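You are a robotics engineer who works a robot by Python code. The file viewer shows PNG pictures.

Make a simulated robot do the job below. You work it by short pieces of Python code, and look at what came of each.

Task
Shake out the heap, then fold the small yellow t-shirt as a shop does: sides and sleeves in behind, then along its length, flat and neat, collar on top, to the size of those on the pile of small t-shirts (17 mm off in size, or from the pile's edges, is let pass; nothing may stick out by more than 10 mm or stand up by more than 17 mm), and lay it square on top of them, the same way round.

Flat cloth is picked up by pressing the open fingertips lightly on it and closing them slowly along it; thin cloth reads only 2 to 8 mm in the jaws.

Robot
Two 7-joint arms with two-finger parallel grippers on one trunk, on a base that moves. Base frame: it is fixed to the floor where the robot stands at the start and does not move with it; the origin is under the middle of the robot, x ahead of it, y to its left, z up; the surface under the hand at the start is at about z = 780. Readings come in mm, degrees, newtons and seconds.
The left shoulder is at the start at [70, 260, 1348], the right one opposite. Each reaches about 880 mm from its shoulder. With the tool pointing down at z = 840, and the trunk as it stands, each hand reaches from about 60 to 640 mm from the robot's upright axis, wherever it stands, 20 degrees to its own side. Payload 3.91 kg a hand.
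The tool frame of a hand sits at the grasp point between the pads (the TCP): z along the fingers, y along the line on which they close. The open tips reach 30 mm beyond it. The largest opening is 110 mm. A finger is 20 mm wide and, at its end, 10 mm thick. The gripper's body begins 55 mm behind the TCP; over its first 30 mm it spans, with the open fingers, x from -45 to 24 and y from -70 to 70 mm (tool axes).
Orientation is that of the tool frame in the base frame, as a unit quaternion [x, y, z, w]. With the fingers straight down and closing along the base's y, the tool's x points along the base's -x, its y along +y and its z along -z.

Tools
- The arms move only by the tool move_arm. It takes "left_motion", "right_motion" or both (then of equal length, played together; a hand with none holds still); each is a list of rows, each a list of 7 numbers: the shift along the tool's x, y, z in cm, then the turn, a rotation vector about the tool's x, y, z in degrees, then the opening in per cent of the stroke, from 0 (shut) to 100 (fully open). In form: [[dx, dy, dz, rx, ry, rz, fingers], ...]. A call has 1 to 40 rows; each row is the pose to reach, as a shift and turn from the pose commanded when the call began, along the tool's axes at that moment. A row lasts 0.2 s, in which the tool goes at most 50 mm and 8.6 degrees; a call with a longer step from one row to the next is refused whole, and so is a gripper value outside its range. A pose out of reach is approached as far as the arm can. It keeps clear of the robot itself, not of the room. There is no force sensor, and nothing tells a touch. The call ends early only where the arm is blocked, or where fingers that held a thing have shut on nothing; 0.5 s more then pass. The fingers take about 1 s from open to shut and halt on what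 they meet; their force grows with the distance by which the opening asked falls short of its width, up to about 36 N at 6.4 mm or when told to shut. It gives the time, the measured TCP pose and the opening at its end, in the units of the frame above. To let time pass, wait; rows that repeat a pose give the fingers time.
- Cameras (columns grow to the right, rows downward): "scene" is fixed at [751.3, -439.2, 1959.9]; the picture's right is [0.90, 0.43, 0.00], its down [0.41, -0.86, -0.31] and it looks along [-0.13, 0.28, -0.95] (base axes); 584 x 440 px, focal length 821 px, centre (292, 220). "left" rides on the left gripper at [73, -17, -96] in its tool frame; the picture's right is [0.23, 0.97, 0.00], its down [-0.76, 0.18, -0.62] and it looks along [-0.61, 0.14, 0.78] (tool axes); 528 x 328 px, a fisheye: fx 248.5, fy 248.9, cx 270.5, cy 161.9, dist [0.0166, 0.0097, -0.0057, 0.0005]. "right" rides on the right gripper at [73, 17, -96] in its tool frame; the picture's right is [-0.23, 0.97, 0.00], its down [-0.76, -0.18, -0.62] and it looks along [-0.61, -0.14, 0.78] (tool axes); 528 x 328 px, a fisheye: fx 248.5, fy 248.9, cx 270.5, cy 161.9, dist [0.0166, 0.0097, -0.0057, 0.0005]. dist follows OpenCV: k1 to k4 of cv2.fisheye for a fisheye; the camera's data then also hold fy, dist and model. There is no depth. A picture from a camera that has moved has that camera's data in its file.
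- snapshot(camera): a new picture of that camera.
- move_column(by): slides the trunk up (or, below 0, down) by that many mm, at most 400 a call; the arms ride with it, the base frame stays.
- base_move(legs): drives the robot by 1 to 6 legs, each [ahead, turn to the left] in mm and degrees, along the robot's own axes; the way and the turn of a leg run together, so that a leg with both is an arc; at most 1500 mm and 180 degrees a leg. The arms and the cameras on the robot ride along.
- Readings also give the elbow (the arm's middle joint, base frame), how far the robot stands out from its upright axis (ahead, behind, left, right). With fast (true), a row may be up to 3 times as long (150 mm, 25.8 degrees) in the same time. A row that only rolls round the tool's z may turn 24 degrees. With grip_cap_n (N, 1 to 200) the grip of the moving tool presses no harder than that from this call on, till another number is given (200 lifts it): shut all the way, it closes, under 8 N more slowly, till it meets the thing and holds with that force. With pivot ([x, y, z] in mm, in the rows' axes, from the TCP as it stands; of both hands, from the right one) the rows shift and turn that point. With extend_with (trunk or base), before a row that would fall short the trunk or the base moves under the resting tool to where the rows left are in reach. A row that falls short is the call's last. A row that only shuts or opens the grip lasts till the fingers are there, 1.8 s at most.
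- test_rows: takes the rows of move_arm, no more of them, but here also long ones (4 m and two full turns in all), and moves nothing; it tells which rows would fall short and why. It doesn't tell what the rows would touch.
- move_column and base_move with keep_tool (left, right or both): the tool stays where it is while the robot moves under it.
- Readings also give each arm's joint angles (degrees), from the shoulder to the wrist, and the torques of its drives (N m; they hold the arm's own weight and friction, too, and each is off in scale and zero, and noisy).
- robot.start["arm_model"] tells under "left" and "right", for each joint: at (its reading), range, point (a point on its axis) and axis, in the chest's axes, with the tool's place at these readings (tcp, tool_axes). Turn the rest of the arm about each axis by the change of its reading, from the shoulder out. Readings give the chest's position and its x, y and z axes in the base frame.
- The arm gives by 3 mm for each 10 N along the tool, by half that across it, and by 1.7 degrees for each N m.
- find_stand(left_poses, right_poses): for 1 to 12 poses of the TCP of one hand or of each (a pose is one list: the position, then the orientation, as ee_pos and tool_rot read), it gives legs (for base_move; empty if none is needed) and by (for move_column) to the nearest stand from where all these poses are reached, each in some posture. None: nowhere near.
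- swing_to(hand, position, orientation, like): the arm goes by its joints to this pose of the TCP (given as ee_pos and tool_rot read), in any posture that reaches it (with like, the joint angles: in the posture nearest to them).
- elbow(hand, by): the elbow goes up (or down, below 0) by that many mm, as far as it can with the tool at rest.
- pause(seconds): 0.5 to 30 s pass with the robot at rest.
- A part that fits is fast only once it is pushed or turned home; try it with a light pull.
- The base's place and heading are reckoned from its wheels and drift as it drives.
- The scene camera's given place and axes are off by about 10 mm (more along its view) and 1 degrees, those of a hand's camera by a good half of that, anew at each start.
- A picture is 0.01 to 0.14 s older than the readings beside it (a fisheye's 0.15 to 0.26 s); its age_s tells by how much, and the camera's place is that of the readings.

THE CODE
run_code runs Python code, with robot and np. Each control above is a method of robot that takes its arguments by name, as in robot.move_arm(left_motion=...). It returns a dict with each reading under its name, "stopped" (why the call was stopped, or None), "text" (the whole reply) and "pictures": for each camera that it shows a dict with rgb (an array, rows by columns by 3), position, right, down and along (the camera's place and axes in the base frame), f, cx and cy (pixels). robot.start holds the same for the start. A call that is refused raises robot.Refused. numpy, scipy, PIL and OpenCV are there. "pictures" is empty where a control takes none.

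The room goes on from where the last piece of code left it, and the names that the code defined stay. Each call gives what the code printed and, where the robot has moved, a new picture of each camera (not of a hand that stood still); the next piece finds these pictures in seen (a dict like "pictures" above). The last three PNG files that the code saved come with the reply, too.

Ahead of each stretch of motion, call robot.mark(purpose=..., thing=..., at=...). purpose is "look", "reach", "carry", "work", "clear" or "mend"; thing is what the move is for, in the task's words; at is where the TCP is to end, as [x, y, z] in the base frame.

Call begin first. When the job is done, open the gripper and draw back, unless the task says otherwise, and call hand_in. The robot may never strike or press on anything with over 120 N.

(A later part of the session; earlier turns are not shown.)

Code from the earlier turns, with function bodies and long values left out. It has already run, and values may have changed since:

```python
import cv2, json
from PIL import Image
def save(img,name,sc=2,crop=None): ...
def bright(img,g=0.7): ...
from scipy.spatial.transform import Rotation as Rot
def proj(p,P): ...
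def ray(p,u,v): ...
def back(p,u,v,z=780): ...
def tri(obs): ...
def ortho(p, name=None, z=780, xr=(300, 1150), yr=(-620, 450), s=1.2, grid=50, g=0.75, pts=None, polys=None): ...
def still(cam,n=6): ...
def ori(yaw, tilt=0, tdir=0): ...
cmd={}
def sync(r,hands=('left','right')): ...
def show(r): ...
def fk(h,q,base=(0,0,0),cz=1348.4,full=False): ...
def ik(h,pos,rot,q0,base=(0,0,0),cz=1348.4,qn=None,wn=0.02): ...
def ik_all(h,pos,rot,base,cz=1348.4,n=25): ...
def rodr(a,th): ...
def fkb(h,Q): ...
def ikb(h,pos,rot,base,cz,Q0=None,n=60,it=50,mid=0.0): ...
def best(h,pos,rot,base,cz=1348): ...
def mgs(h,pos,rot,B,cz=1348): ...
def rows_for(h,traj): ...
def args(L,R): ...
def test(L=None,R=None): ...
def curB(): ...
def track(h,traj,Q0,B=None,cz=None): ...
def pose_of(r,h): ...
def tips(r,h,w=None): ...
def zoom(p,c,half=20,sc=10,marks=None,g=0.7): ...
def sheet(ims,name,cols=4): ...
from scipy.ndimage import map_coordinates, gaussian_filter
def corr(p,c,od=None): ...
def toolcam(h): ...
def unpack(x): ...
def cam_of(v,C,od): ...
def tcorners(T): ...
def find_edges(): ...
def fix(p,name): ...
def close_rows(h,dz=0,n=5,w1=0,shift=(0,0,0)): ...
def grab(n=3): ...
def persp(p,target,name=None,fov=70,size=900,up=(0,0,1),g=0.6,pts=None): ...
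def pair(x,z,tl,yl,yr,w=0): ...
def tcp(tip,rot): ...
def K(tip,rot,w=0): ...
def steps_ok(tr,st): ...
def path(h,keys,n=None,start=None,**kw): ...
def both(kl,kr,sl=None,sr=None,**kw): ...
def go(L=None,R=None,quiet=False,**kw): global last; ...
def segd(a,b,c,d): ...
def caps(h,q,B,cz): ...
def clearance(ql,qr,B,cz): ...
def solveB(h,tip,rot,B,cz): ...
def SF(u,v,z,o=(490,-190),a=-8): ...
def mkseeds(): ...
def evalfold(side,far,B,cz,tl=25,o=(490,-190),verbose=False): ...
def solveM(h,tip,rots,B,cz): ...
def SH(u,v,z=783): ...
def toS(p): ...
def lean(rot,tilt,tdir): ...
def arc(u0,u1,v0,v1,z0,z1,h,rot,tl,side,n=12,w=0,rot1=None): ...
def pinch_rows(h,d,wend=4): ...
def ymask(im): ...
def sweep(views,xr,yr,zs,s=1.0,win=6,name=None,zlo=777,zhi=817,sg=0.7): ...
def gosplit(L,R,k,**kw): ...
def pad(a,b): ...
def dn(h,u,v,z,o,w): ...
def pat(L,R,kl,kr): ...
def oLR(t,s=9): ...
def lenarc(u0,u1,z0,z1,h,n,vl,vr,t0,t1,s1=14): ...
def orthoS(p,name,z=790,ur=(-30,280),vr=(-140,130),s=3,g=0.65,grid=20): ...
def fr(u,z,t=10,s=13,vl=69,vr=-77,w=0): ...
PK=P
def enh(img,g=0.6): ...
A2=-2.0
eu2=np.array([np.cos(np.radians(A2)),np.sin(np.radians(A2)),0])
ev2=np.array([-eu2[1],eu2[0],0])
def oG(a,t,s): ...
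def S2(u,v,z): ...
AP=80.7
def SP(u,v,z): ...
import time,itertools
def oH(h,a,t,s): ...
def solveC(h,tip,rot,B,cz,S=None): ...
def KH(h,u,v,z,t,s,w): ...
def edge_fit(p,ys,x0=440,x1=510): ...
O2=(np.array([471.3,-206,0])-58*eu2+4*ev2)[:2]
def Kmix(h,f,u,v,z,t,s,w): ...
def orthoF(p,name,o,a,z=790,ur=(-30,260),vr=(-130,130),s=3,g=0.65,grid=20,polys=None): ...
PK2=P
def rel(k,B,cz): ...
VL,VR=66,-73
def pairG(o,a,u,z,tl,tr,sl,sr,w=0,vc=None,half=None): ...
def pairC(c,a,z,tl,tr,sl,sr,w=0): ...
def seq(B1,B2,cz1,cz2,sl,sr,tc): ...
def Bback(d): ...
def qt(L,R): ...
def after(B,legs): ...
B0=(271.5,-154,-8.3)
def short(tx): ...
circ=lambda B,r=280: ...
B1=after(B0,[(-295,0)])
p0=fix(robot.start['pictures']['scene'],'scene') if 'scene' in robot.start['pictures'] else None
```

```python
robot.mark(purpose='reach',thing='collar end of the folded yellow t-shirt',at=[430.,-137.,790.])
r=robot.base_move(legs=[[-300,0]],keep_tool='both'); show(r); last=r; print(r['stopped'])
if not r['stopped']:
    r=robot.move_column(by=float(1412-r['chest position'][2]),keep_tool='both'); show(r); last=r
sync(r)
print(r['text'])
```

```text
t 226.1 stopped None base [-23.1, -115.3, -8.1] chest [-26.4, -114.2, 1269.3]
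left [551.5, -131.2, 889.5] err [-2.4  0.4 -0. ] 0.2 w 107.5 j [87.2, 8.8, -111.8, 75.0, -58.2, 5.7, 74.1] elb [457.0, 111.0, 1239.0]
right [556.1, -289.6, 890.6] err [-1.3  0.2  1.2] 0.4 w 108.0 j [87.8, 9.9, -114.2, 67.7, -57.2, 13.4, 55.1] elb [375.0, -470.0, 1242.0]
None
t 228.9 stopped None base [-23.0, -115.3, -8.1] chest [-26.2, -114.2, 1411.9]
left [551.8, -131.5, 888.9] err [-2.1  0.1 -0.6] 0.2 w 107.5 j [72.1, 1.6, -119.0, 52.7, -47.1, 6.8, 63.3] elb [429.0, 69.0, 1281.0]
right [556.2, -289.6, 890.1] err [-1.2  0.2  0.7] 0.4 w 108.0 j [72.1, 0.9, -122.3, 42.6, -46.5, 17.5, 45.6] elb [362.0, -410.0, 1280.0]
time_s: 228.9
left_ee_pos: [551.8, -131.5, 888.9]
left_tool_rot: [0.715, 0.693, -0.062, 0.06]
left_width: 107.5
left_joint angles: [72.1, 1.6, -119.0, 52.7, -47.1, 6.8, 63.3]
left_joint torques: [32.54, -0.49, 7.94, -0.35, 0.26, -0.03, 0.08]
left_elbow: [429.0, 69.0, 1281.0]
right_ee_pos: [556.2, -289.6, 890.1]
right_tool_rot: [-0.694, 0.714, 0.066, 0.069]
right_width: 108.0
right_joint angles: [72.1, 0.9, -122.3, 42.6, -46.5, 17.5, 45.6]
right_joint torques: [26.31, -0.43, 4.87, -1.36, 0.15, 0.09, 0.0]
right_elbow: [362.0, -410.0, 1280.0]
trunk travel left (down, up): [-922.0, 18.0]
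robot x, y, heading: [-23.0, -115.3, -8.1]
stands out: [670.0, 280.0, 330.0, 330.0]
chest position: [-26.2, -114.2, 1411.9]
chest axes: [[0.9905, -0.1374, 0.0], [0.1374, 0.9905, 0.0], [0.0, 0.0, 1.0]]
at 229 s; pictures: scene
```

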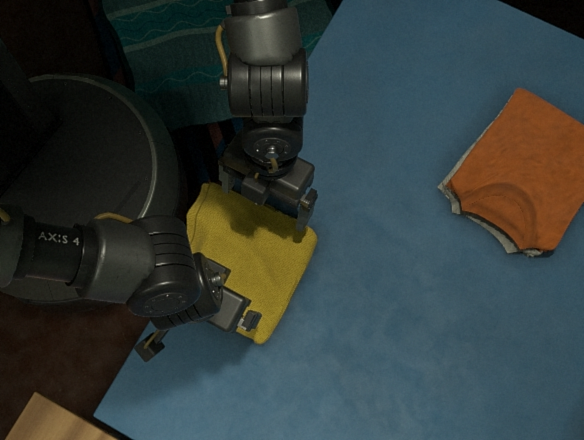

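```python
P=grab(3)
for c in ('scene','left','right'):
    print(c,[(y,float(x)) for y,x in edge_fit(P[c],range(-380,-20,20))])
    print('  old',[(y,float(x)) for y,x in edge_fit(PK2[c],range(-380,-20,20))])
def ymk(p,z=795):
    im=orthoF(p,None,O2,A2,z=z,grid=1000,g=1); return ymask(im).astype(np.float32)
for c in ('left','right'):
    a,b=ymk(PK2[c]),ymk(P[c])
    Wm=np.eye(2,3,dtype=np.float32)
    cc,Wm=cv2.findTransformECC(gaussian_filter(a,4),gaussian_filter(b,4),Wm,cv2.MOTION_EUCLIDEAN)
    cen=np.array([390,420,1.]); print(c,cc,'shift dv,du',-(Wm@cen-cen[:2])/3,'rot',np.degrees(np.arctan2(Wm[1,0],Wm[0,0])))
```

```text
scene [(-380, 464.0), (-360, 465.0), (-340, 499.0), (-220, 473.5), (-200, 458.5), (-180, 449.5), (-160, 501.5), (-120, 465.5), (-80, 505.0)]
  old [(-380, 464.5), (-360, 468.5), (-340, 465.5), (-320, 462.5), (-240, 463.5), (-220, 473.5), (-200, 458.0), (-180, 449.0), (-140, 461.5), (-120, 456.5), (-80, 508.0), (-40, 454.0)]
left [(-360, 465.5), (-340, 466.5), (-300, 448.5), (-280, 451.0), (-260, 475.0), (-240, 470.5), (-200, 441.5), (-180, 456.5), (-160, 443.0), (-100, 475.5)]
  old [(-360, 464.0), (-340, 465.5), (-300, 447.5), (-280, 449.5), (-260, 473.5), (-240, 471.0), (-200, 442.0), (-180, 458.5), (-160, 460.0), (-140, 448.5), (-120, 458.0), (-100, 475.5)]
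right [(-300, 470.0), (-280, 447.0), (-260, 448.5), (-240, 451.5), (-220, 453.5), (-140, 508.0), (-120, 477.0), (-80, 477.0), (-60, 477.0), (-40, 477.5)]
  old [(-300, 468.0), (-280, 445.5), (-260, 446.5), (-240, 449.5), (-220, 453.5), (-140, 508.0), (-120, 496.0), (-100, 453.0), (-80, 475.5), (-60, 476.0), (-40, 476.5)]
left 0.9948940285125834 shift dv,du [-2.40038497  0.15726696] rot 0.34990865
right 0.9952081283786424 shift dv,du [-2.33063175  0.87324431] rot -0.18379858
at 229 s; pictures: none, as the robot has not moved
```

```python
O2=O2+np.array([0.8,-2.3])
SL,SR=0,21
def clampK(tc,w,back_=0,ut=64,zt=794):
    out=[]
    for h,v,s in (('left',VL,SL),('right',VR,SR)):
        o=oH(h,A2,tc,s); yv=eu2*np.cos(np.radians(tc))+np.array([0,0,np.sin(np.radians(tc))])
        out.append(K(S2(ut,v,zt)-yv*w/2-o.apply([0,0,back_]),o,w))
    return out
def approach(tc,bk=40,w=95):
    m=pairG(O2,A2,40,858,tc*0.45,tc*0.45,SL+4,SR-5,100)
    m2=pairG(O2,A2,-5,815,tc*0.85,tc*0.85,SL,SR,w)
    e=clampK(tc,w,bk)
    return both([m[0],m2[0],e[0]],[m[1],m2[1],e[1]])
for tc in (57,61,65):
    L,R=approach(tc)
    a=clampK(tc,95);b=clampK(tc,10)
    print(tc,len(L),short(qt(L+[a[0],b[0]],R+[a[1],b[1]])))
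L,R=approach(57)
def fing(k):
    return [np.round([ (q[:2]-O2)@eu2[:2], q[2]]) for q in (k[0]+k[1].apply([0,s*(k[2]/2+5),30]) for s in (1,-1))]
for k in L: print(fing(k))
```

```text
57 10 every row is in reach
61 11 every row is in reach
65 11 every row is in reach
[array([181., 862.]), array([ 64., 857.])]
[array([152., 868.]), array([ 39., 850.])]
[array([126., 874.]), array([ 17., 844.])]
[array([102., 879.]), array([ -1., 838.])]
[array([ 81., 883.]), array([-15., 831.])]
[array([ 59., 880.]), array([-29., 818.])]
[array([ 41., 870.]), array([-40., 800.])]
[array([ 30., 856.]), array([-41., 778.])]
[array([ 31., 833.]), array([-31., 748.])]
[array([ 33., 820.]), array([-24., 732.])]
at 229 s; pictures: scene
```

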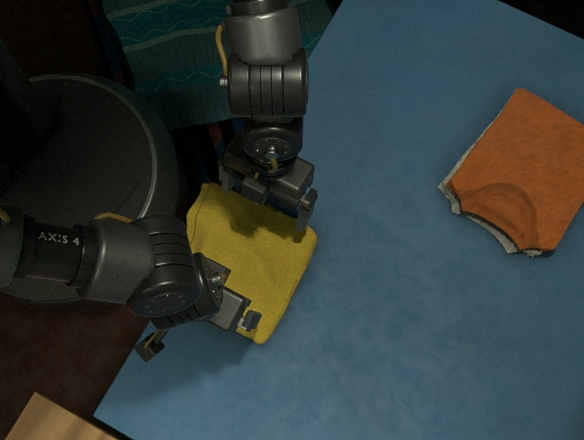

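```python
TC=65
def clampK(tc,w,back_=0,ut=(63,62),zt=800):
    out=[]
    for h,v,s,u in (('left',VL,SL,ut[0]),('right',VR,SR,ut[1])):
        o=oH(h,A2,tc,s); yv=eu2*np.cos(np.radians(tc))+np.array([0,0,np.sin(np.radians(tc))])
        out.append(K(S2(u,v,zt)-yv*w/2-o.apply([0,0,back_]),o,w))
    return out
L,R=approach(TC,45,90)
for k,k2 in zip(L,R): print(fing(k),fing(k2))
a=clampK(TC,90);b=clampK(TC,10)
lift=[pairG(O2,A2,u,z,t,t,SL,SR) for u,z,t in ((70,830,55),(90,880,40),(130,950,20),(140,1020,0))]
tx=qt(L+[a[0],b[0]]+[q[0] for q in lift],R+[a[1],b[1]]+[q[1] for q in lift]); print(tx)
if 'fall short' not in tx:
    robot.mark(purpose='reach',thing='collar end of the folded yellow t-shirt',at=[float(x) for x in np.round(a[0][0])])
    r=go(L,R)
    P=grab(3)
    save(bright(P['scene']['rgb'],0.6),'a.png',4,(110,150,350,390))
    save(bright(P['left']['rgb'],0.55),'b.png',2)
    save(bright(P['right']['rgb'],0.7),'c.png',2)
```

```text
[array([183., 862.]), array([ 65., 856.])] [array([ 74., 858.]), array([191., 864.])]
[array([156., 868.]), array([ 42., 850.])] [array([ 47., 851.]), array([161., 870.])]
[array([131., 874.]), array([ 22., 843.])] [array([ 24., 844.]), array([134., 876.])]
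[array([109., 880.]), array([  5., 837.])] [array([  6., 837.]), array([109., 881.])]
[array([ 89., 885.]), array([ -8., 831.])] [array([ -8., 831.]), array([ 88., 885.])]
[array([ 68., 886.]), array([-19., 823.])] [array([-20., 822.]), array([ 68., 885.])]
[array([ 48., 880.]), array([-30., 809.])] [array([-30., 808.]), array([ 48., 879.])]
[array([ 32., 869.]), array([-36., 792.])] [array([-36., 792.]), array([ 32., 869.])]
[array([ 23., 856.]), array([-33., 773.])] [array([-33., 773.]), array([ 23., 856.])]
[array([ 23., 835.]), array([-24., 746.])] [array([-23., 745.]), array([ 24., 834.])]
[array([ 24., 824.]), array([-18., 733.])] [array([-16., 732.]), array([ 26., 822.])]
every row is in reach
t 231.6 stopped None base [-23.0, -115.3, -8.1] chest [-25.8, -113.4, 1411.6]
left [392.5, -135.1, 791.2] err [-0.1  0.4  0.3] 0.2 w 89.5 j [43.2, -14.8, -145.2, 57.5, -44.5, -85.6, 99.4] elb [290.0, -10.0, 1131.0]
right [390.4, -301.6, 789.1] err [ 0.1 -0.2  0.3] 0.2 w 90.0 j [29.4, 22.1, -120.8, 65.0, 56.5, -19.0, -16.4] elb [153.0, -521.0, 1090.0]
at 232 s; pictures: scene, right, left, a.png, b.png, c.png
```

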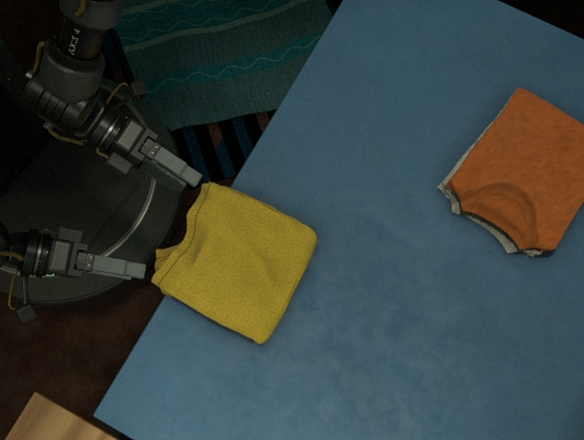

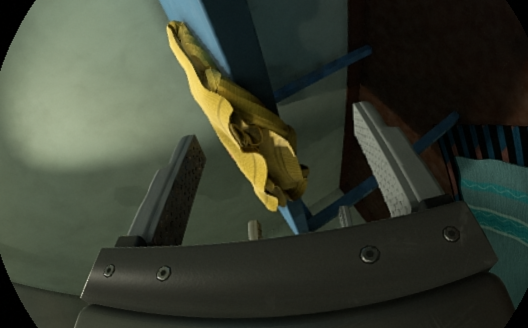

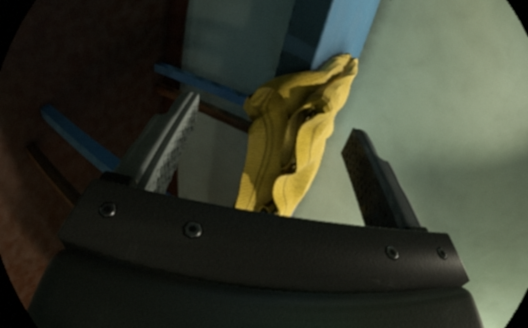

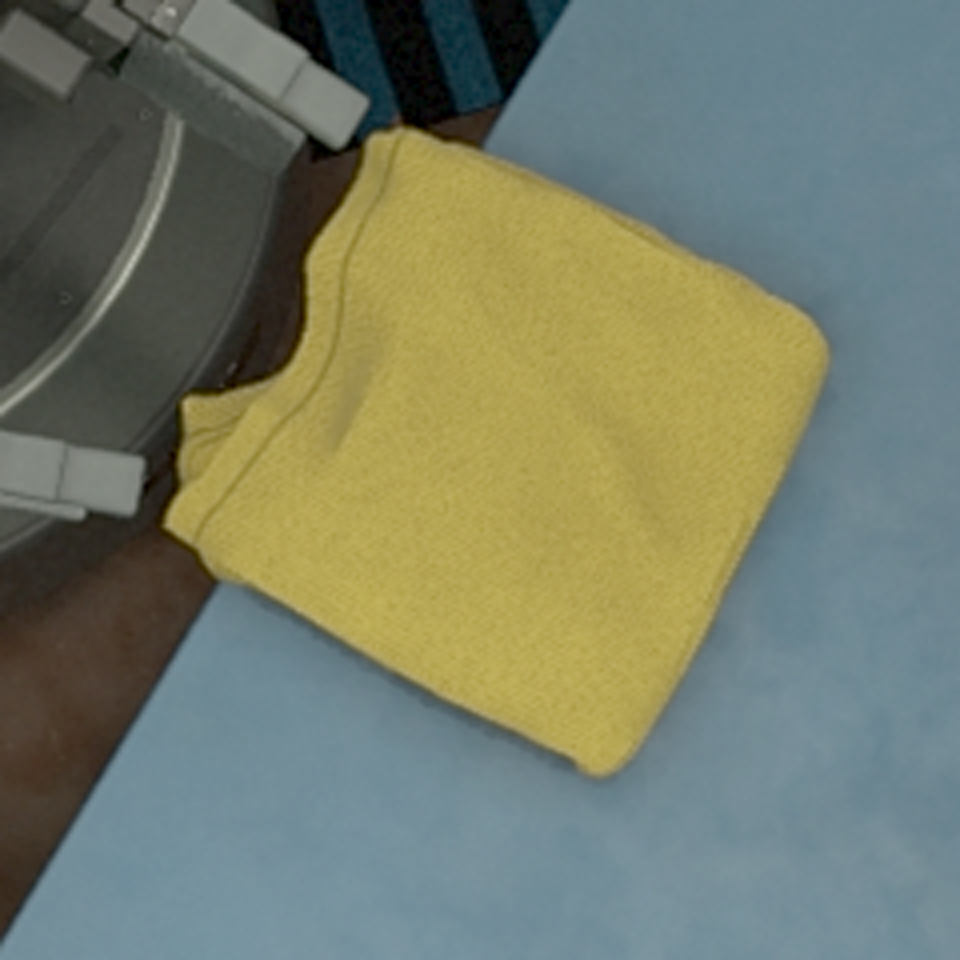

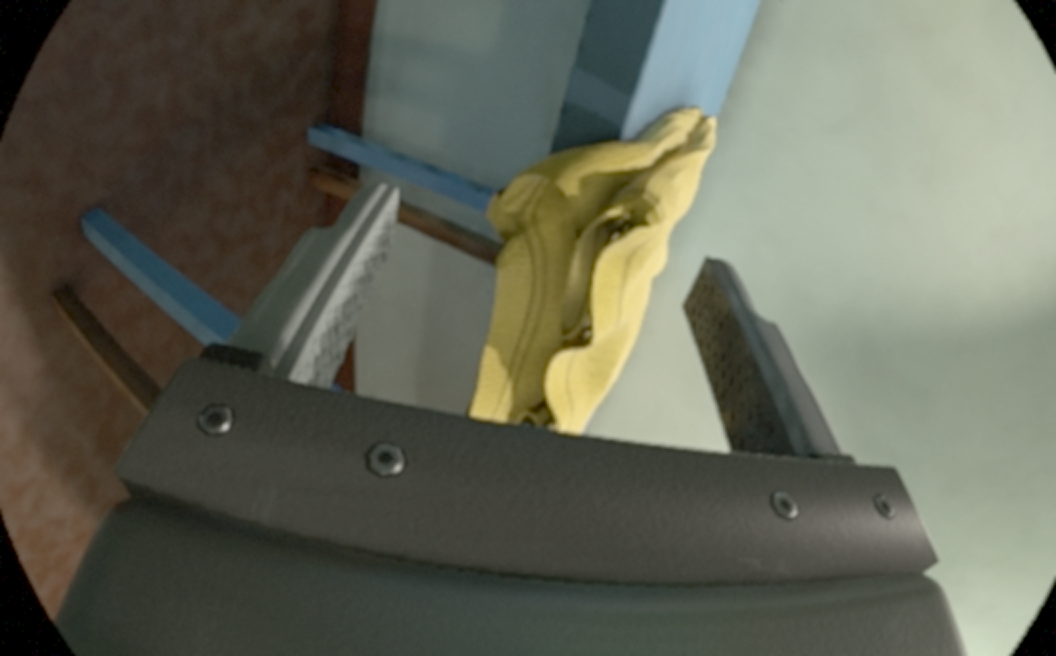

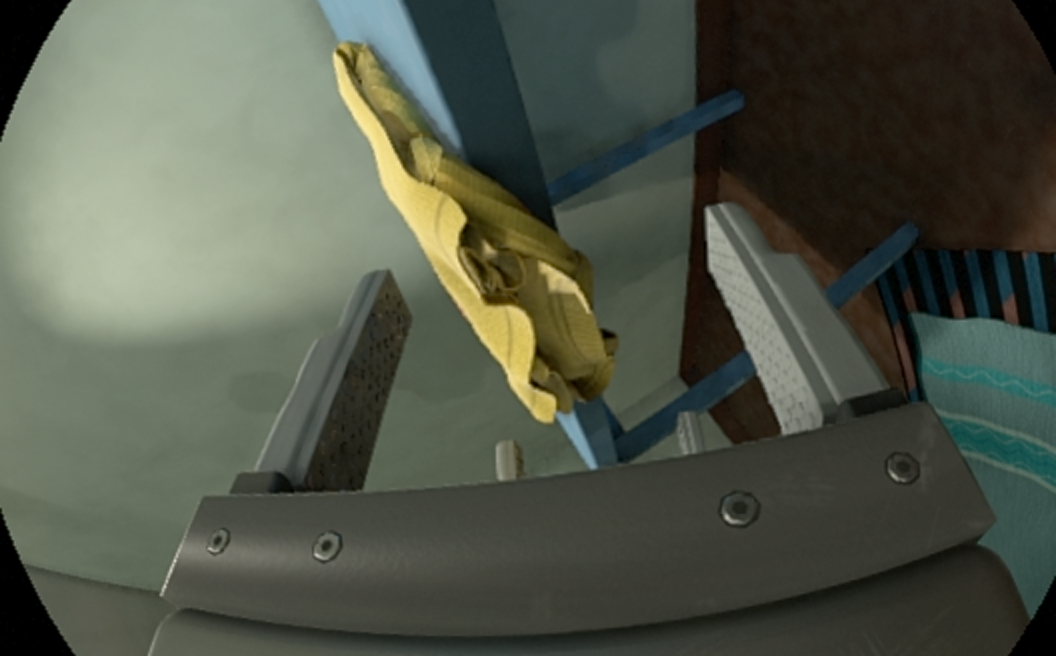

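```python
P=grab(5); PC=P
def uvz(q): return np.round([(q[:2]-O2)@eu2[:2],(q[:2]-O2)@ev2[:2],q[2]])
# vertical section planes through the fingers, as each camera sees them
def overlay(p,name,crop,sc,g,lines):
    im=cv2.resize(bright(p['rgb'],g),None,fx=sc,fy=sc,interpolation=cv2.INTER_CUBIC)
    for pts,col in lines:
        uv=(proj(p,np.array(pts)[None])[0]+0.5)*sc
        cv2.polylines(im,[np.round(uv).astype(np.int32)],False,col,1)
    x0,y0,x1,y1=[c*sc for c in crop]; Image.fromarray(im[y0:y1,x0:x1]).save(name)
edge=[S2(58,v,776.8) for v in range(-160,161,10)]
def sweepline(v,u0): return [S2(u0-s*np.cos(np.radians(TC)),v,800-s*np.sin(np.radians(TC))) for s in range(0,91,5)]
overlay(P['left'],'a.png',(170,20,390,230),4,0.5,[(edge,(255,0,0)),(sweepline(76,63),(255,0,255)),(sweepline(56,63),(0,255,255))])
overlay(P['right'],'b.png',(150,5,390,235),4,0.55,[(edge,(255,0,0)),(sweepline(-82,65),(255,0,255)),(sweepline(-64,59),(0,255,255)),(sweepline(66,63),(0,255,0))])
orthoF(P['scene'],'c.png',O2+np.array([-0.8,2.3]),A2,z=800)
```

```text
at 232 s; pictures: a.png, b.png, c.png
```

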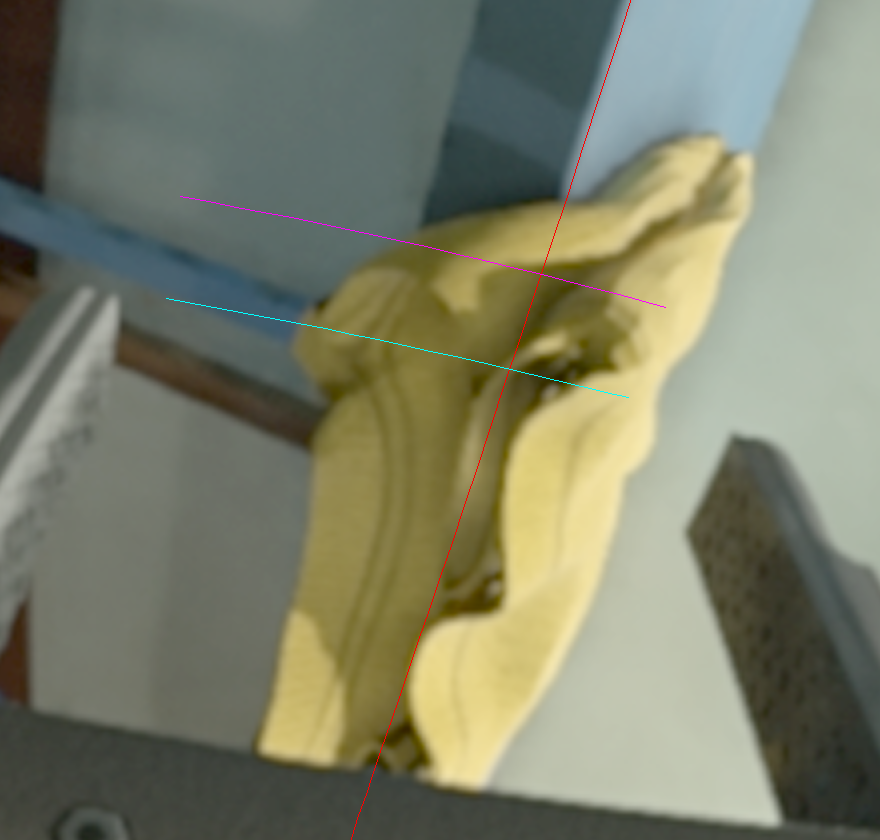

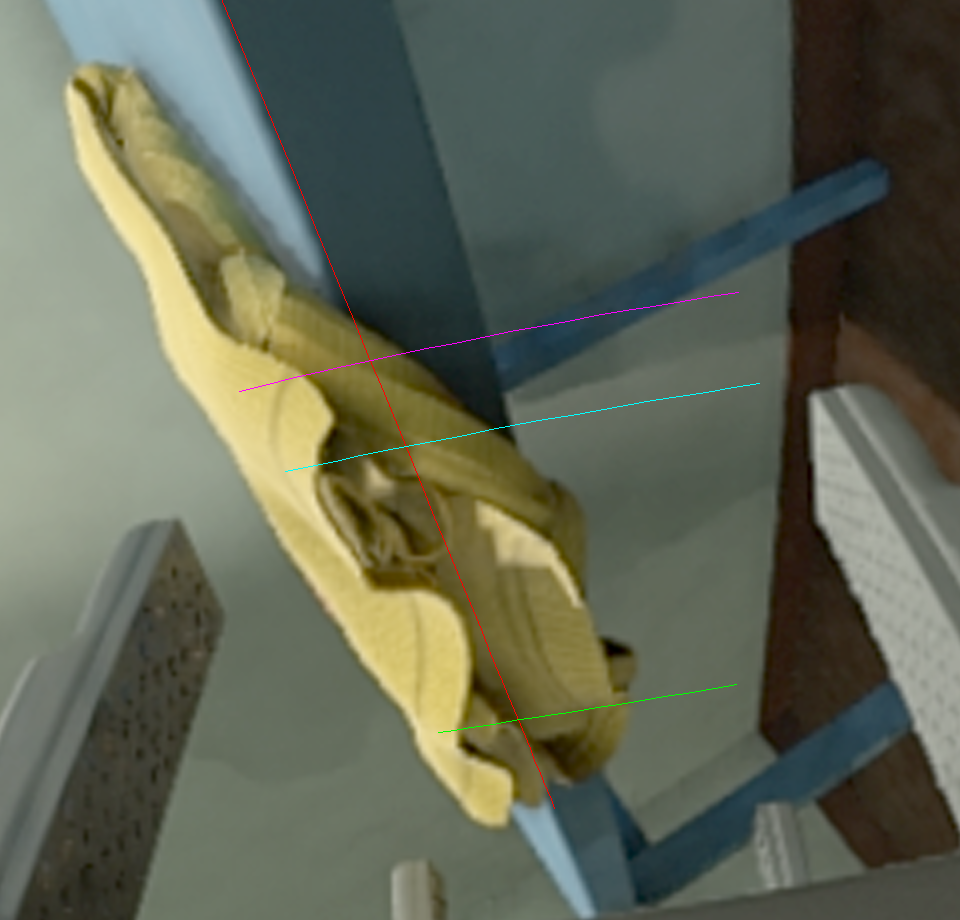

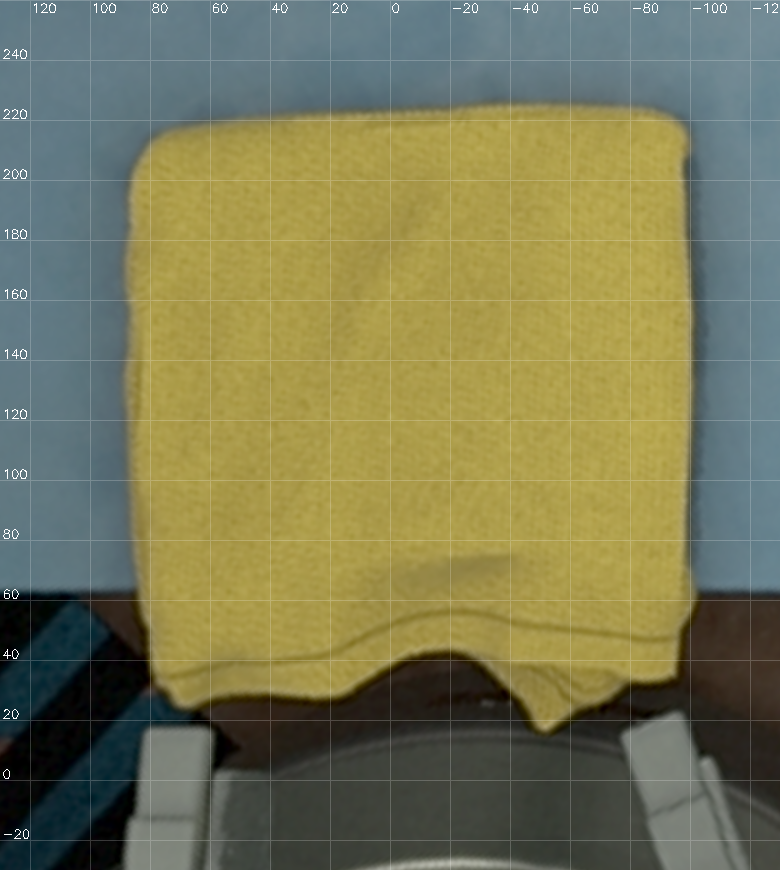

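```python
def onv(p,px,py,v):
    d=ray(p,px,py); o=p['position']; s=(v-(o[:2]-O2)@ev2[:2])/(d[:2]@ev2[:2]); return uvz(o+d*s)
Lp=lambda x,y:(170+x/4-0.5,20+y/4-0.5); Rp=lambda x,y:(150+x/4-0.5,5+y/4-0.5)
print('cams',uvz(P['left']['position']),uvz(P['right']['position']))
for n,(x,y),vs in (('neck bulb',(297,345),(60,50,40)),('bulb top',(315,300),(70,60,50)),('shoulder',(365,272),(80,70,60)),('side',(450,222),(85,78)),('collar',(312,455),(45,30))):
    print('L',n,[onv(P['left'],*Lp(x,y),v) for v in vs])
for n,(x,y),vs in (('Lneck',(635,652),(40,50,60)),('Lneck2',(608,640),(40,50,60)),('Lsh',(622,735),(55,65,75)),('Lsh2',(585,780),(70,80)),('Rneck',(583,515),(-60,-50,-40)),('Rsh',(470,415),(-80,-70,-60)),('Rtip',(583,603),(-50,-45))):
    print('R',n,[onv(P['right'],*Rp(x,y),v) for v in vs])
save(enh(P['left']['rgb'],0.5),'a.png',8,(225,45,345,160))
save(enh(P['right']['rgb'],0.5),'b.png',8,(215,95,325,220))
```

```text
cams [-116.  135.  813.] [ -77. -199.  800.]
L neck bulb [array([ 20.,  60., 749.]), array([ 39.,  50., 740.]), array([ 57.,  40., 732.])]
L bulb top [array([ 18.,  70., 751.]), array([ 39.,  60., 742.]), array([ 60.,  50., 732.])]
L shoulder [array([ 13.,  80., 761.]), array([ 37.,  70., 751.]), array([ 60.,  60., 742.])]
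L side [array([ 34.,  85., 765.]), array([ 55.,  78., 758.])]
L collar [array([ 14.,  45., 759.]), array([ 36.,  30., 749.])]
R Lneck [array([ 39.,  40., 743.]), array([ 44.,  50., 741.]), array([ 49.,  60., 738.])]
R Lneck2 [array([ 46.,  40., 747.]), array([ 51.,  50., 745.]), array([ 57.,  60., 743.])]
R Lsh [array([ 26.,  55., 757.]), array([ 30.,  65., 755.]), array([ 35.,  75., 753.])]
R Lsh2 [array([ 27.,  70., 771.]), array([ 31.,  80., 770.])]
R Rneck [array([ 18., -60., 759.]), array([ 25., -50., 757.]), array([ 32., -40., 754.])]
R Rsh [array([ 33., -80., 769.]), array([ 42., -70., 767.]), array([ 51., -60., 764.])]
R Rtip [array([  9., -50., 767.]), array([ 12., -45., 766.])]
at 232 s; pictures: a.png, b.png
```

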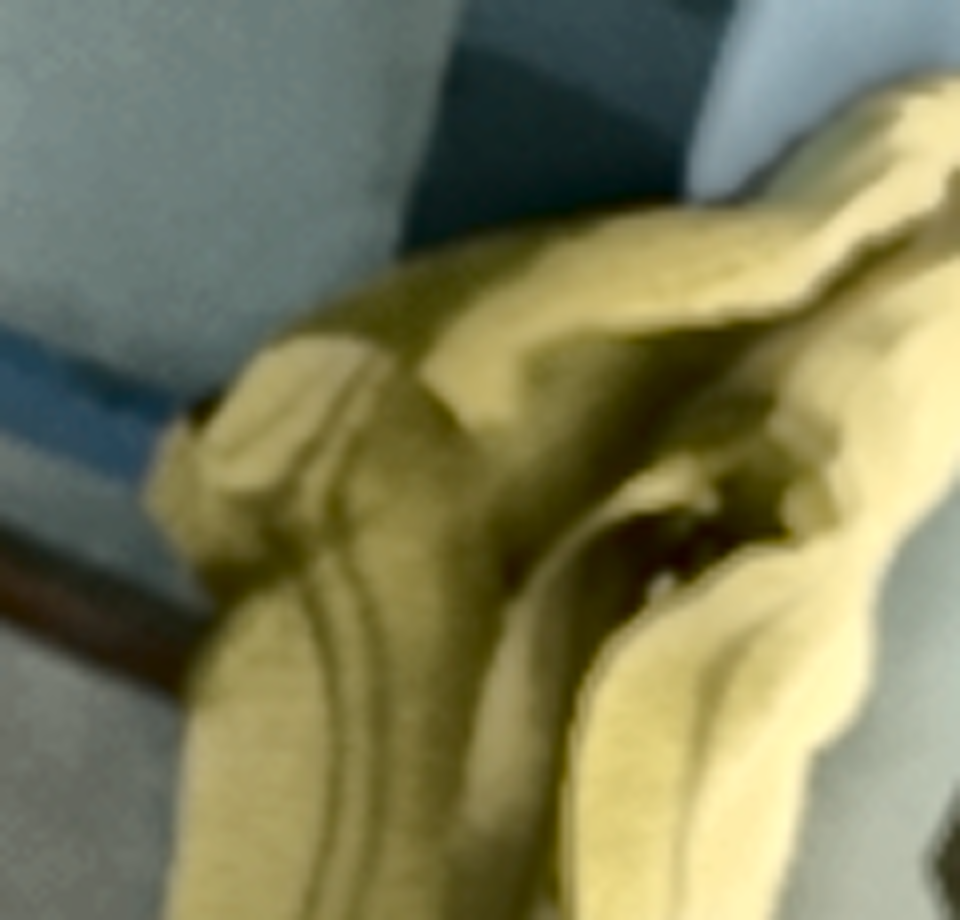

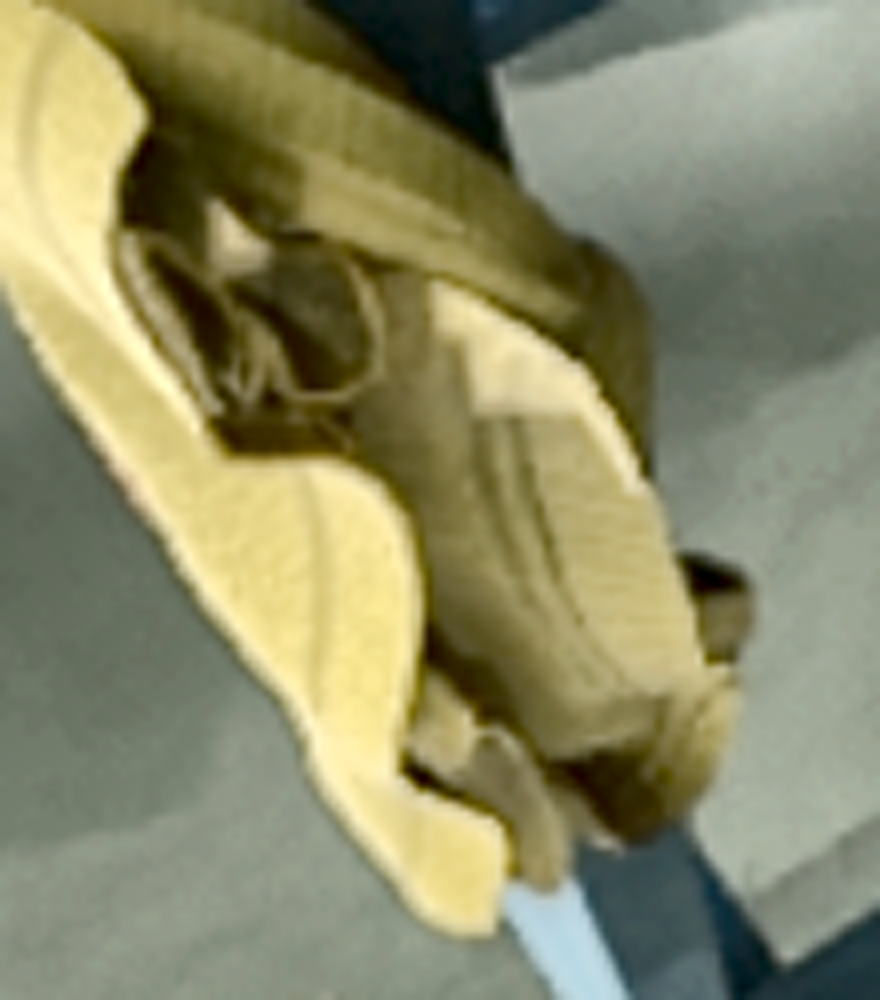

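```python
VL,VR=68,-72
def clampL(ul,zu,w,wc=None):
    # ul: u of the lower finger's inner tip (left, right); zu: height of the upper finger's inner tip
    out=[]; c,s=np.cos(np.radians(TC)),np.sin(np.radians(TC))
    for h,v,sl_,u in (('left',VL,SL,ul[0]),('right',VR,SR,ul[1])):
        out.append(K(S2(u+w/2*c,v,zu-w/2*s),oH(h,A2,TC,sl_),w if wc is None else wc))
    return out
rows=[clampL((-8,-9),818,96),clampL((14,12),816,100),clampL((36,33),815,100),clampL((48,45),814,100),clampL((51,47.5),814,100)]
for w in (88,76,64,52,41,31,22,14):
    rows.append(clampL((51+1.5*(w<25),47.5+1.5*(w<25)),800+14*(w-10)/90,w))
rows+= [clampL((53.5,50),800,10,0)]*3
L=[a for a,b in rows];R=[b for a,b in rows]
print(steps_ok(L,cmd['left']),steps_ok(R,cmd['right']))
lift=[pairG(O2,A2,u,z,t,t,SL,SR) for u,z,t in ((62,830,55),(82,880,40),(125,950,20),(135,1020,0))]
tx=qt(L+[q[0] for q in lift],R+[q[1] for q in lift]); print(tx)
if 'fall short' not in tx:
    robot.mark(purpose='reach',thing='collar end of the folded yellow t-shirt',at=[float(x) for x in np.round(L[-1][0])])
    r=go(L,R)
    P=grab(3)
    save(bright(P['scene']['rgb'],0.6),'a.png',4,(110,150,350,390))
    save(bright(P['left']['rgb'],0.55),'b.png',2)
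    save(bright(P['right']['rgb'],0.6),'c.png',2)
```

```text
True True
every row is in reach
t 234.8 stopped None base [-23.0, -115.3, -8.1] chest [-26.0, -114.4, 1412.6]
left [445.3, -134.9, 808.7] err [0.2 0.4 0.6] 0.2 w 8.5 j [49.0, -7.4, -144.0, 64.0, -8.0, -84.1, 64.0] elb [332.0, 31.0, 1149.0]
right [438.5, -285.9, 807.8] err [0.4 0.  0.5] 0.3 w 6.5 j [33.5, 20.5, -117.6, 65.4, 50.2, -20.8, -15.0] elb [180.0, -513.0, 1101.0]
at 235 s; pictures: scene, right, left, a.png, b.png, c.png
```

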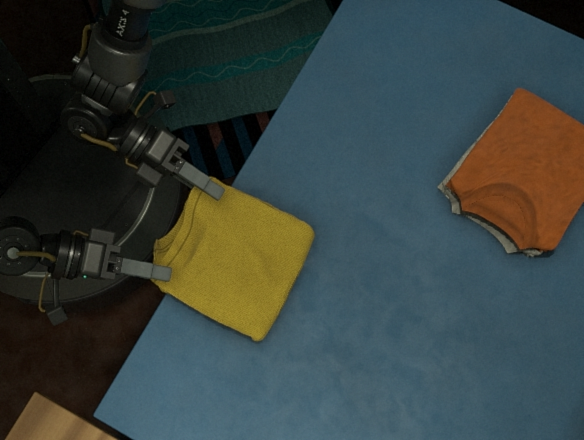

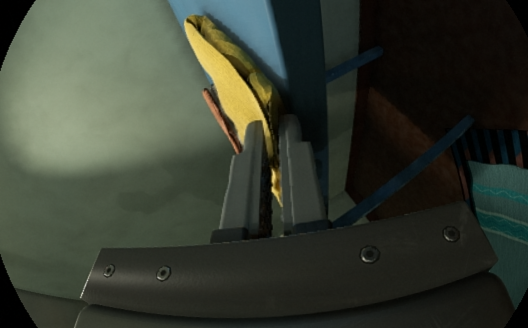

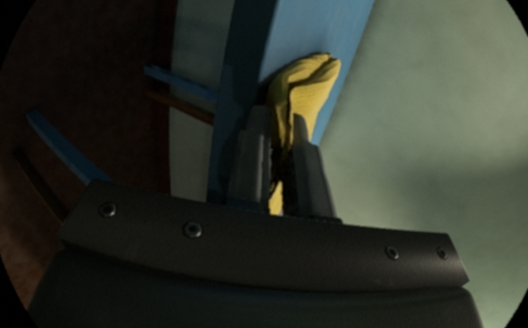

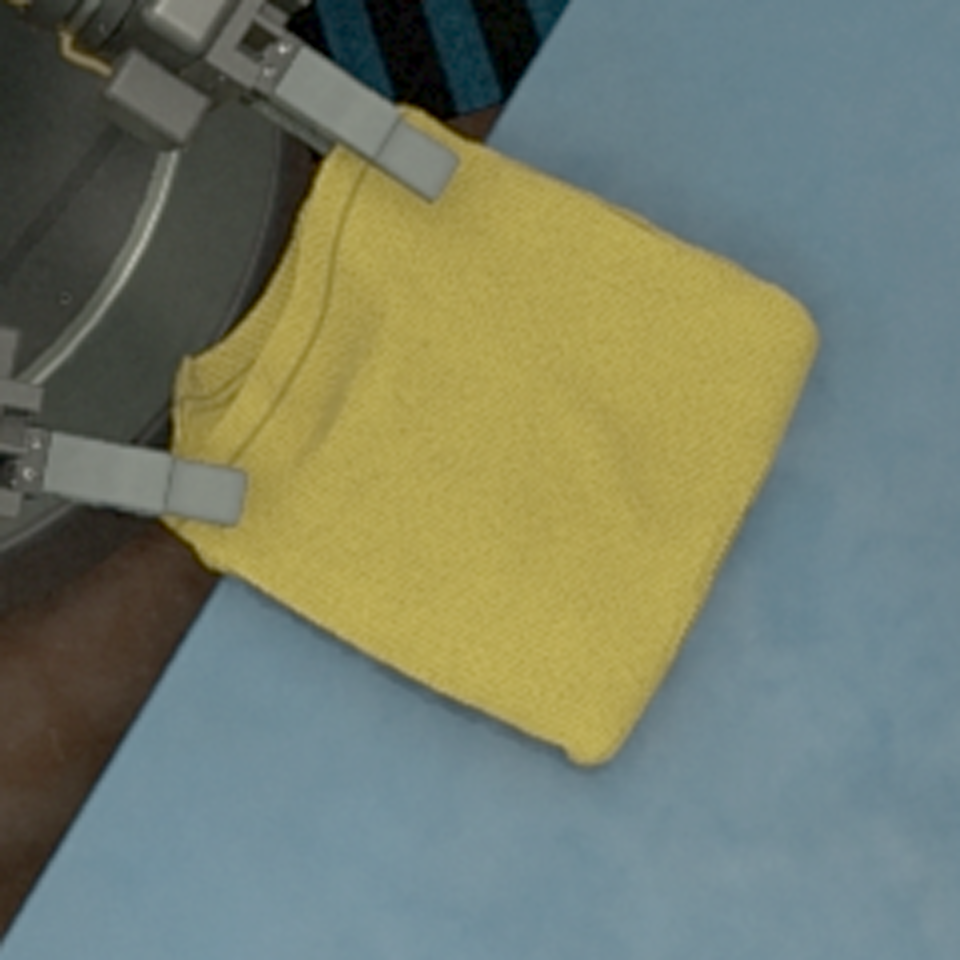

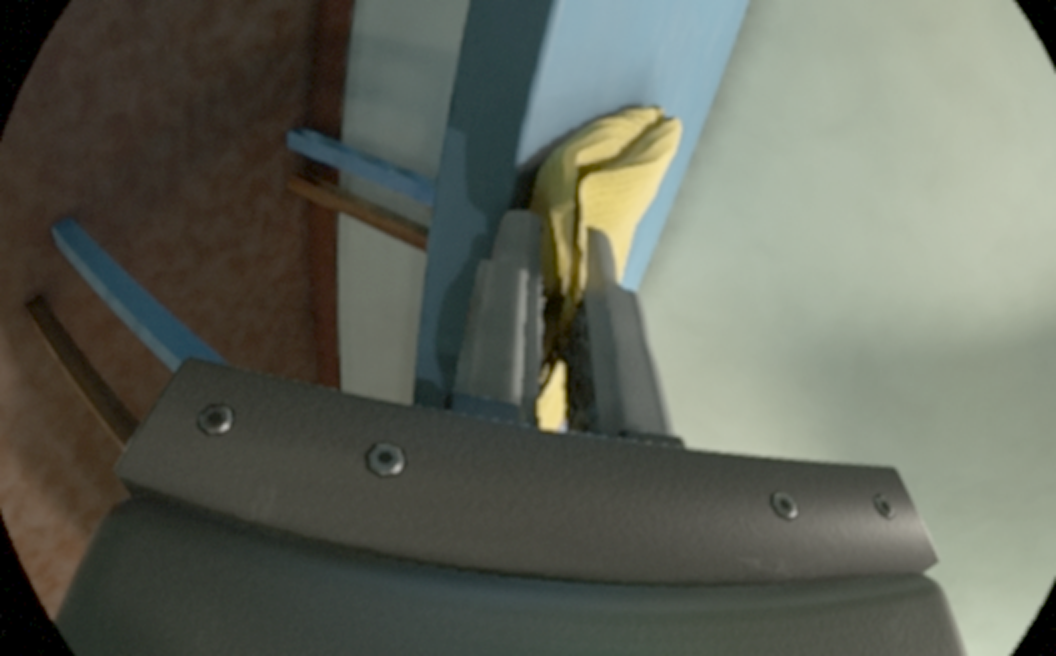

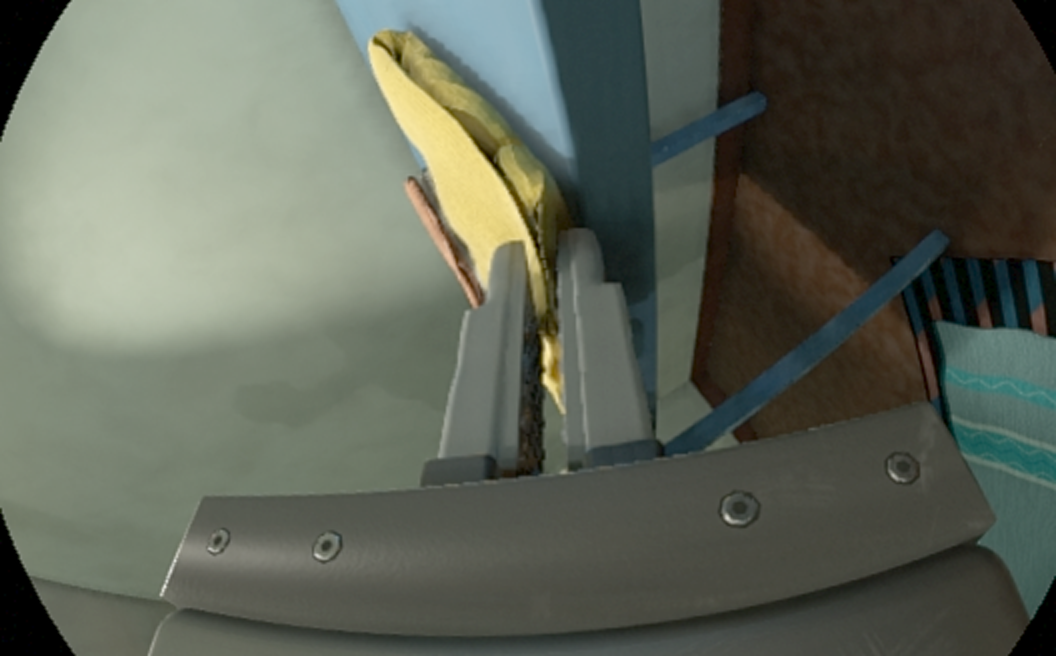

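```python
PG=P
orthoF(P['scene'],'a.png',O2+np.array([-0.8,2.3]),A2,z=798)
for h in ('left','right'): print(h,uvz(cmd[h][0]+cmd[h][1].apply([0,0,30])))
Bn,czn=curB(); print(Bn,czn)
```

```text
left [ 56.  68. 795.]
right [ 52. -72. 795.]
(-26.0, -114.4, -8.1) 1412.6
at 235 s; pictures: a.png
```

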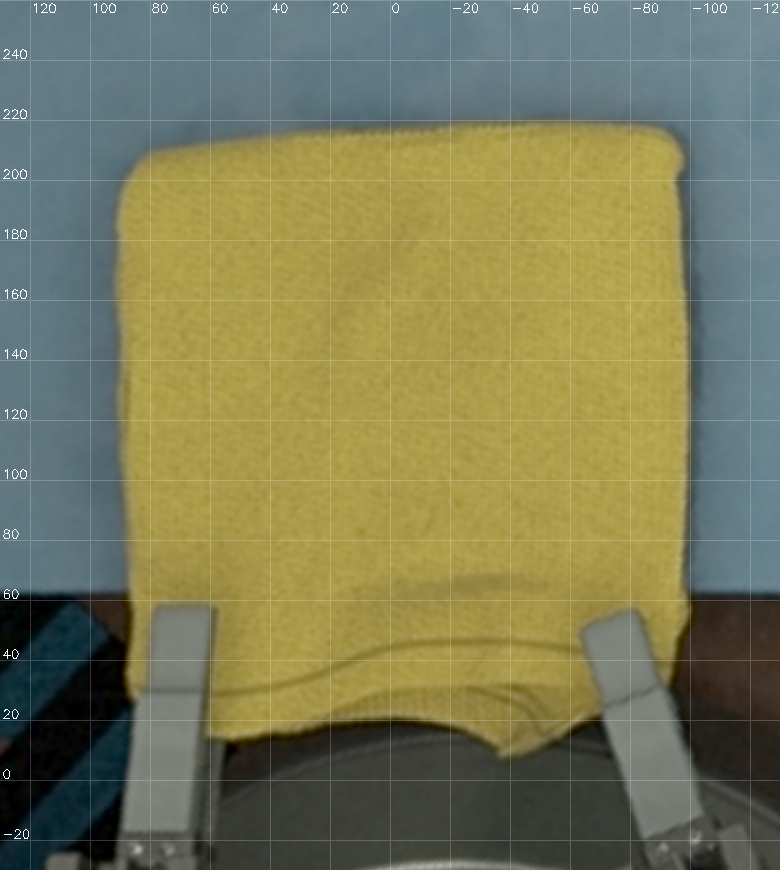

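```python
HALF=70.0
def hold(c,a,tl,tr=None,w=0,off=2.0,half=HALF):
    # c: midpoint of the fingertips; a: heading of the hands' frame; tilts forward (+) or back (-)
    tr=tl if tr is None else tr
    e1=np.array([np.cos(np.radians(a)),np.sin(np.radians(a)),0]); e2=np.array([-e1[1],e1[0],0]); c=np.array(c,float)
    t=np.radians((tl+tr)/2); d=e1*np.sin(t)-np.array([0,0,np.cos(t)])
    return K(c+e2*half+d*off,oH('left',a,tl,SL),w),K(c-e2*half-d*off,oH('right',a,tr,SR),w)
liftK=[hold(S2(u,-2,z),A2,t) for u,z,t in ((58,825,56),(76,872,42),(108,918,27),(138,960,12),(148,1025,0))]
LL,RL=both([k[0] for k in liftK],[k[1] for k in liftK],v=34,w=7)
print(len(LL),short(qt(LL,RL)))
VC=-3.8
def placeK(tl=(-18,-23,-26,-28),dt=-10):
    return [hold(SP(u,VC,z),AP-180,t,t+dt*f) for (u,z,f),t in zip(((205,985,0.3),(150,925,0.6),(95,870,0.9),(57,838,1)),tl)]
def fullseq(B2,cz2,tl,dt):
    Bn,czn=curB()
    c0=S2(148,-2,0); d=Rot.from_euler('z',B2[2]-Bn[2],degrees=True).apply(c0-[Bn[0],Bn[1],0])+[B2[0],B2[1],0]; a0=A2+B2[2]-Bn[2]
    c1=SP(205,VC,0); S=[]
    for f in (0.25,0.5,0.75,1.0): S.append(hold(d+(c1-d)*f+[0,0,1025-15*f],a0+(AP-180-a0)*f,tl[0]*f))
    S+=placeK(tl,dt); S.append(hold(SP(0,VC,842),AP-180,-15,-20,w=30))
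    return [k[0] for k in liftK]+[rel(s[0],B2,cz2) for s in S],[k[1] for k in liftK]+[rel(s[1],B2,cz2) for s in S]
for B2 in ((370,60,-22),(385,50,-18),(385,30,-22),(400,30,-18),(400,0,-20),(380,70,-26)):
  for tl,dt in (((-18,-23,-26,-28),-10),((-20,-28,-33,-36),-10)):
    print(B2,tl,short(qt(*fullseq(B2,1412,tl,dt))))
```

```text
12 every row is in reach
(370, 60, -22) (-18, -23, -26, -28) right: row 9, 10 (row 9: joint 2 at its end ; short by 50.0 mm and 10.0 degrees; the last pose is in reach wit
(370, 60, -22) (-20, -28, -33, -36) left: row 13, 14 (row 13: joint 3 at its end ; short by 33.0 mm and 2.0 degrees / right: row 9, 10 (row 9: the arm would meet the robot's body; short by 43.0 mm and 9.0 degrees; the last pose 
(385, 50, -18) (-18, -23, -26, -28) right: row 9, 10 (row 9: the arm would meet the robot's body; short by 38.0 mm and 7.0 degrees; the last pose 
(385, 50, -18) (-20, -28, -33, -36) left: row 13, 14 (row 13: joint 3 at its end ; short by 33.0 mm and 3.0 degrees / right: row 9, 10 (row 9: the arm would meet the robot's body; short by 28.0 mm and 6.0 degrees; the last pose 
(385, 30, -22) (-18, -23, -26, -28) right: row 9, 10, 11 (row 9: the arm would meet the robot's body; short by 78.0 mm and 14.0 degrees; the last 
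(385, 30, -22) (-20, -28, -33, -36) left: row 13 (row 13: joint 3 at its end ; short by 4.0 mm and 0.0 degrees / right: row 9, 10, 11 (row 9: the arm would meet the robot's body; short by 70.0 mm and 13.0 degrees; the last 
(400, 30, -18) (-18, -23, -26, -28) right: row 9, 10 (row 9: the arm would meet the robot's body; short by 56.0 mm and 11.0 degrees; the last pose
(400, 30, -18) (-20, -28, -33, -36) left: row 13 (row 13: joint 3 at its end ; short by 13.0 mm and 1.0 degrees / right: row 9, 10 (row 9: the arm would meet the robot's body; short by 49.0 mm and 10.0 degrees; the last pose
(400, 0, -20) (-18, -23, -26, -28) right: row 9, 10, 11 (row 9: the arm would meet the robot's body; short by 94.0 mm and 17.0 degrees; the last 
(400, 0, -20) (-20, -28, -33, -36) right: row 9, 10, 11 (row 9: the arm would meet the robot's body; short by 87.0 mm and 15.0 degrees; the last 
(380, 70, -26) (-18, -23, -26, -28) right: row 9, 10, 11 (row 9: joint 2 at its end ; short by 62.0 mm and 10.0 degrees; the last pose is in reach
(380, 70, -26) (-20, -28, -33, -36) left: row 13 (row 13: joint 3 at its end ; short by 16.0 mm and 1.0 degrees / right: row 9, 10 (row 9: the arm would meet the robot's body; short by 56.0 mm and 9.0 degrees; the last pose
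at 235 s; pictures: scene
```

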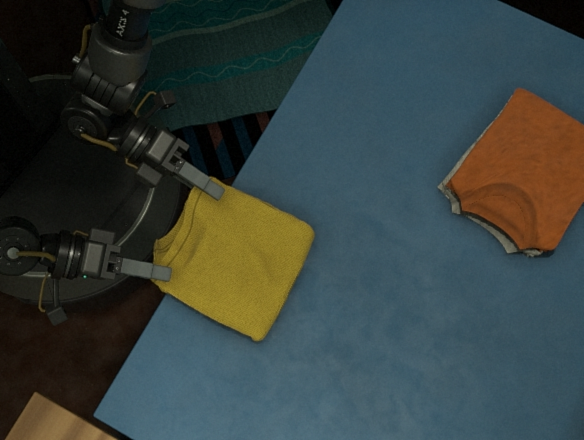

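```python
def placeK(tl,tr,u0=200):
    return [hold(SP(u,VC,z),AP-180,a,b) for (u,z),a,b in zip(((u0,985),(148,925),(95,870),(57,838)),tl,tr)]
def fullseq(B2,cz2,tl,tr,u0=200):
    Bn,czn=curB()
    c0=S2(148,-2,0); d=Rot.from_euler('z',B2[2]-Bn[2],degrees=True).apply(c0-[Bn[0],Bn[1],0])+[B2[0],B2[1],0]; a0=A2+B2[2]-Bn[2]
    c1=SP(u0,VC,0); S=[]
    for f in (0.25,0.5,0.75,1.0): S.append(hold(d+(c1-d)*f+[0,0,1025-25*f],a0+(AP-180-a0)*f,tl[0]*f,tr[0]*f))
    S+=placeK(tl,tr,u0); S.append(hold(SP(0,VC,842),AP-180,-12,-20,w=30))
    return [k[0] for k in liftK]+[rel(s[0],B2,cz2) for s in S],[k[1] for k in liftK]+[rel(s[1],B2,cz2) for s in S]
t0=time.time()
import re
for B2 in itertools.product((350,385),(60,100),(-24,-16,-8)):
  if np.hypot(B2[0]-547,B2[1]-352)<312: continue
  for cz2 in (1412,1340):
    tx=qt(*fullseq(B2,cz2,(-24,-26,-26,-26),(-32,-35,-36,-38)))
    print(B2,cz2,short(tx)[:200])
print(time.time()-t0)
```

```text
(350, 60, -24) 1412 right: row 10 (row 10: the arm would meet the robot's body; short by 8.0 mm and 0.0 degrees; the last pose is 
(350, 60, -24) 1340 every row is in reach
(350, 60, -16) 1412 left: row 13, 14 (row 13: joint 3 at its end ; short by 44.0 mm and 0.0 degrees
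(350, 60, -16) 1340 every row is in reach
(350, 60, -8) 1412 left: row 12, 13, 14 (row 12: the arm would meet the robot's body; short by 52.0 mm and 0.0 degrees; the last 
(350, 60, -8) 1340 left: row 12, 13, 14 (row 12: joint 2, 3 at its end ; short by 8.0 mm and 0.0 degrees
(350, 100, -24) 1412 left: row 13, 14 (row 13: joint 3 at its end ; short by 28.0 mm and 0.0 degrees
(350, 100, -24) 1340 every row is in reach
(350, 100, -16) 1412 left: row 12, 13, 14 (row 12: joint 3 at its end ; short by 30.0 mm and 0.0 degrees
(350, 100, -16) 1340 left: row 13, 14 (row 13: joint 2, 3 at its end ; short by 33.0 mm and 0.0 degrees
(350, 100, -8) 1412 left: row 11, 12, 13, 14 (row 11: joint 2, 3 at its end ; short by 11.0 mm and 0.0 degrees; no clear posture r
(350, 100, -8) 1340 left: row 12, 13, 14 (row 12: joint 2, 3 at its end ; short by 56.0 mm and 0.0 degrees; no clear posture reach / right: row 9 (row 9: joint 5, 7 at its end ; short by 10.0 mm and 3.0 degrees
(385, 60, -24) 1412 every row is in reach
(385, 60, -24) 1340 every row is in reach
(385, 60, -16) 1412 left: row 13 (row 13: joint 3 at its end ; short by 12.0 mm and 0.0 degrees
(385, 60, -16) 1340 every row is in reach
(385, 60, -8) 1412 left: row 12, 13, 14 (row 12: joint 2 at its end ; short by 18.0 mm and 0.0 degrees; the last pose is in reach
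(385, 60, -8) 1340 left: row 13, 14 (row 13: the arm would meet the robot's body; short by 25.0 mm and 1.0 degrees; the last pose / right: row 9, 10 (row 9: joint 5, 7 at its end ; short by 42.0 mm and 13.0 degrees
7.222498178482056
at 235 s; pictures: scene
```

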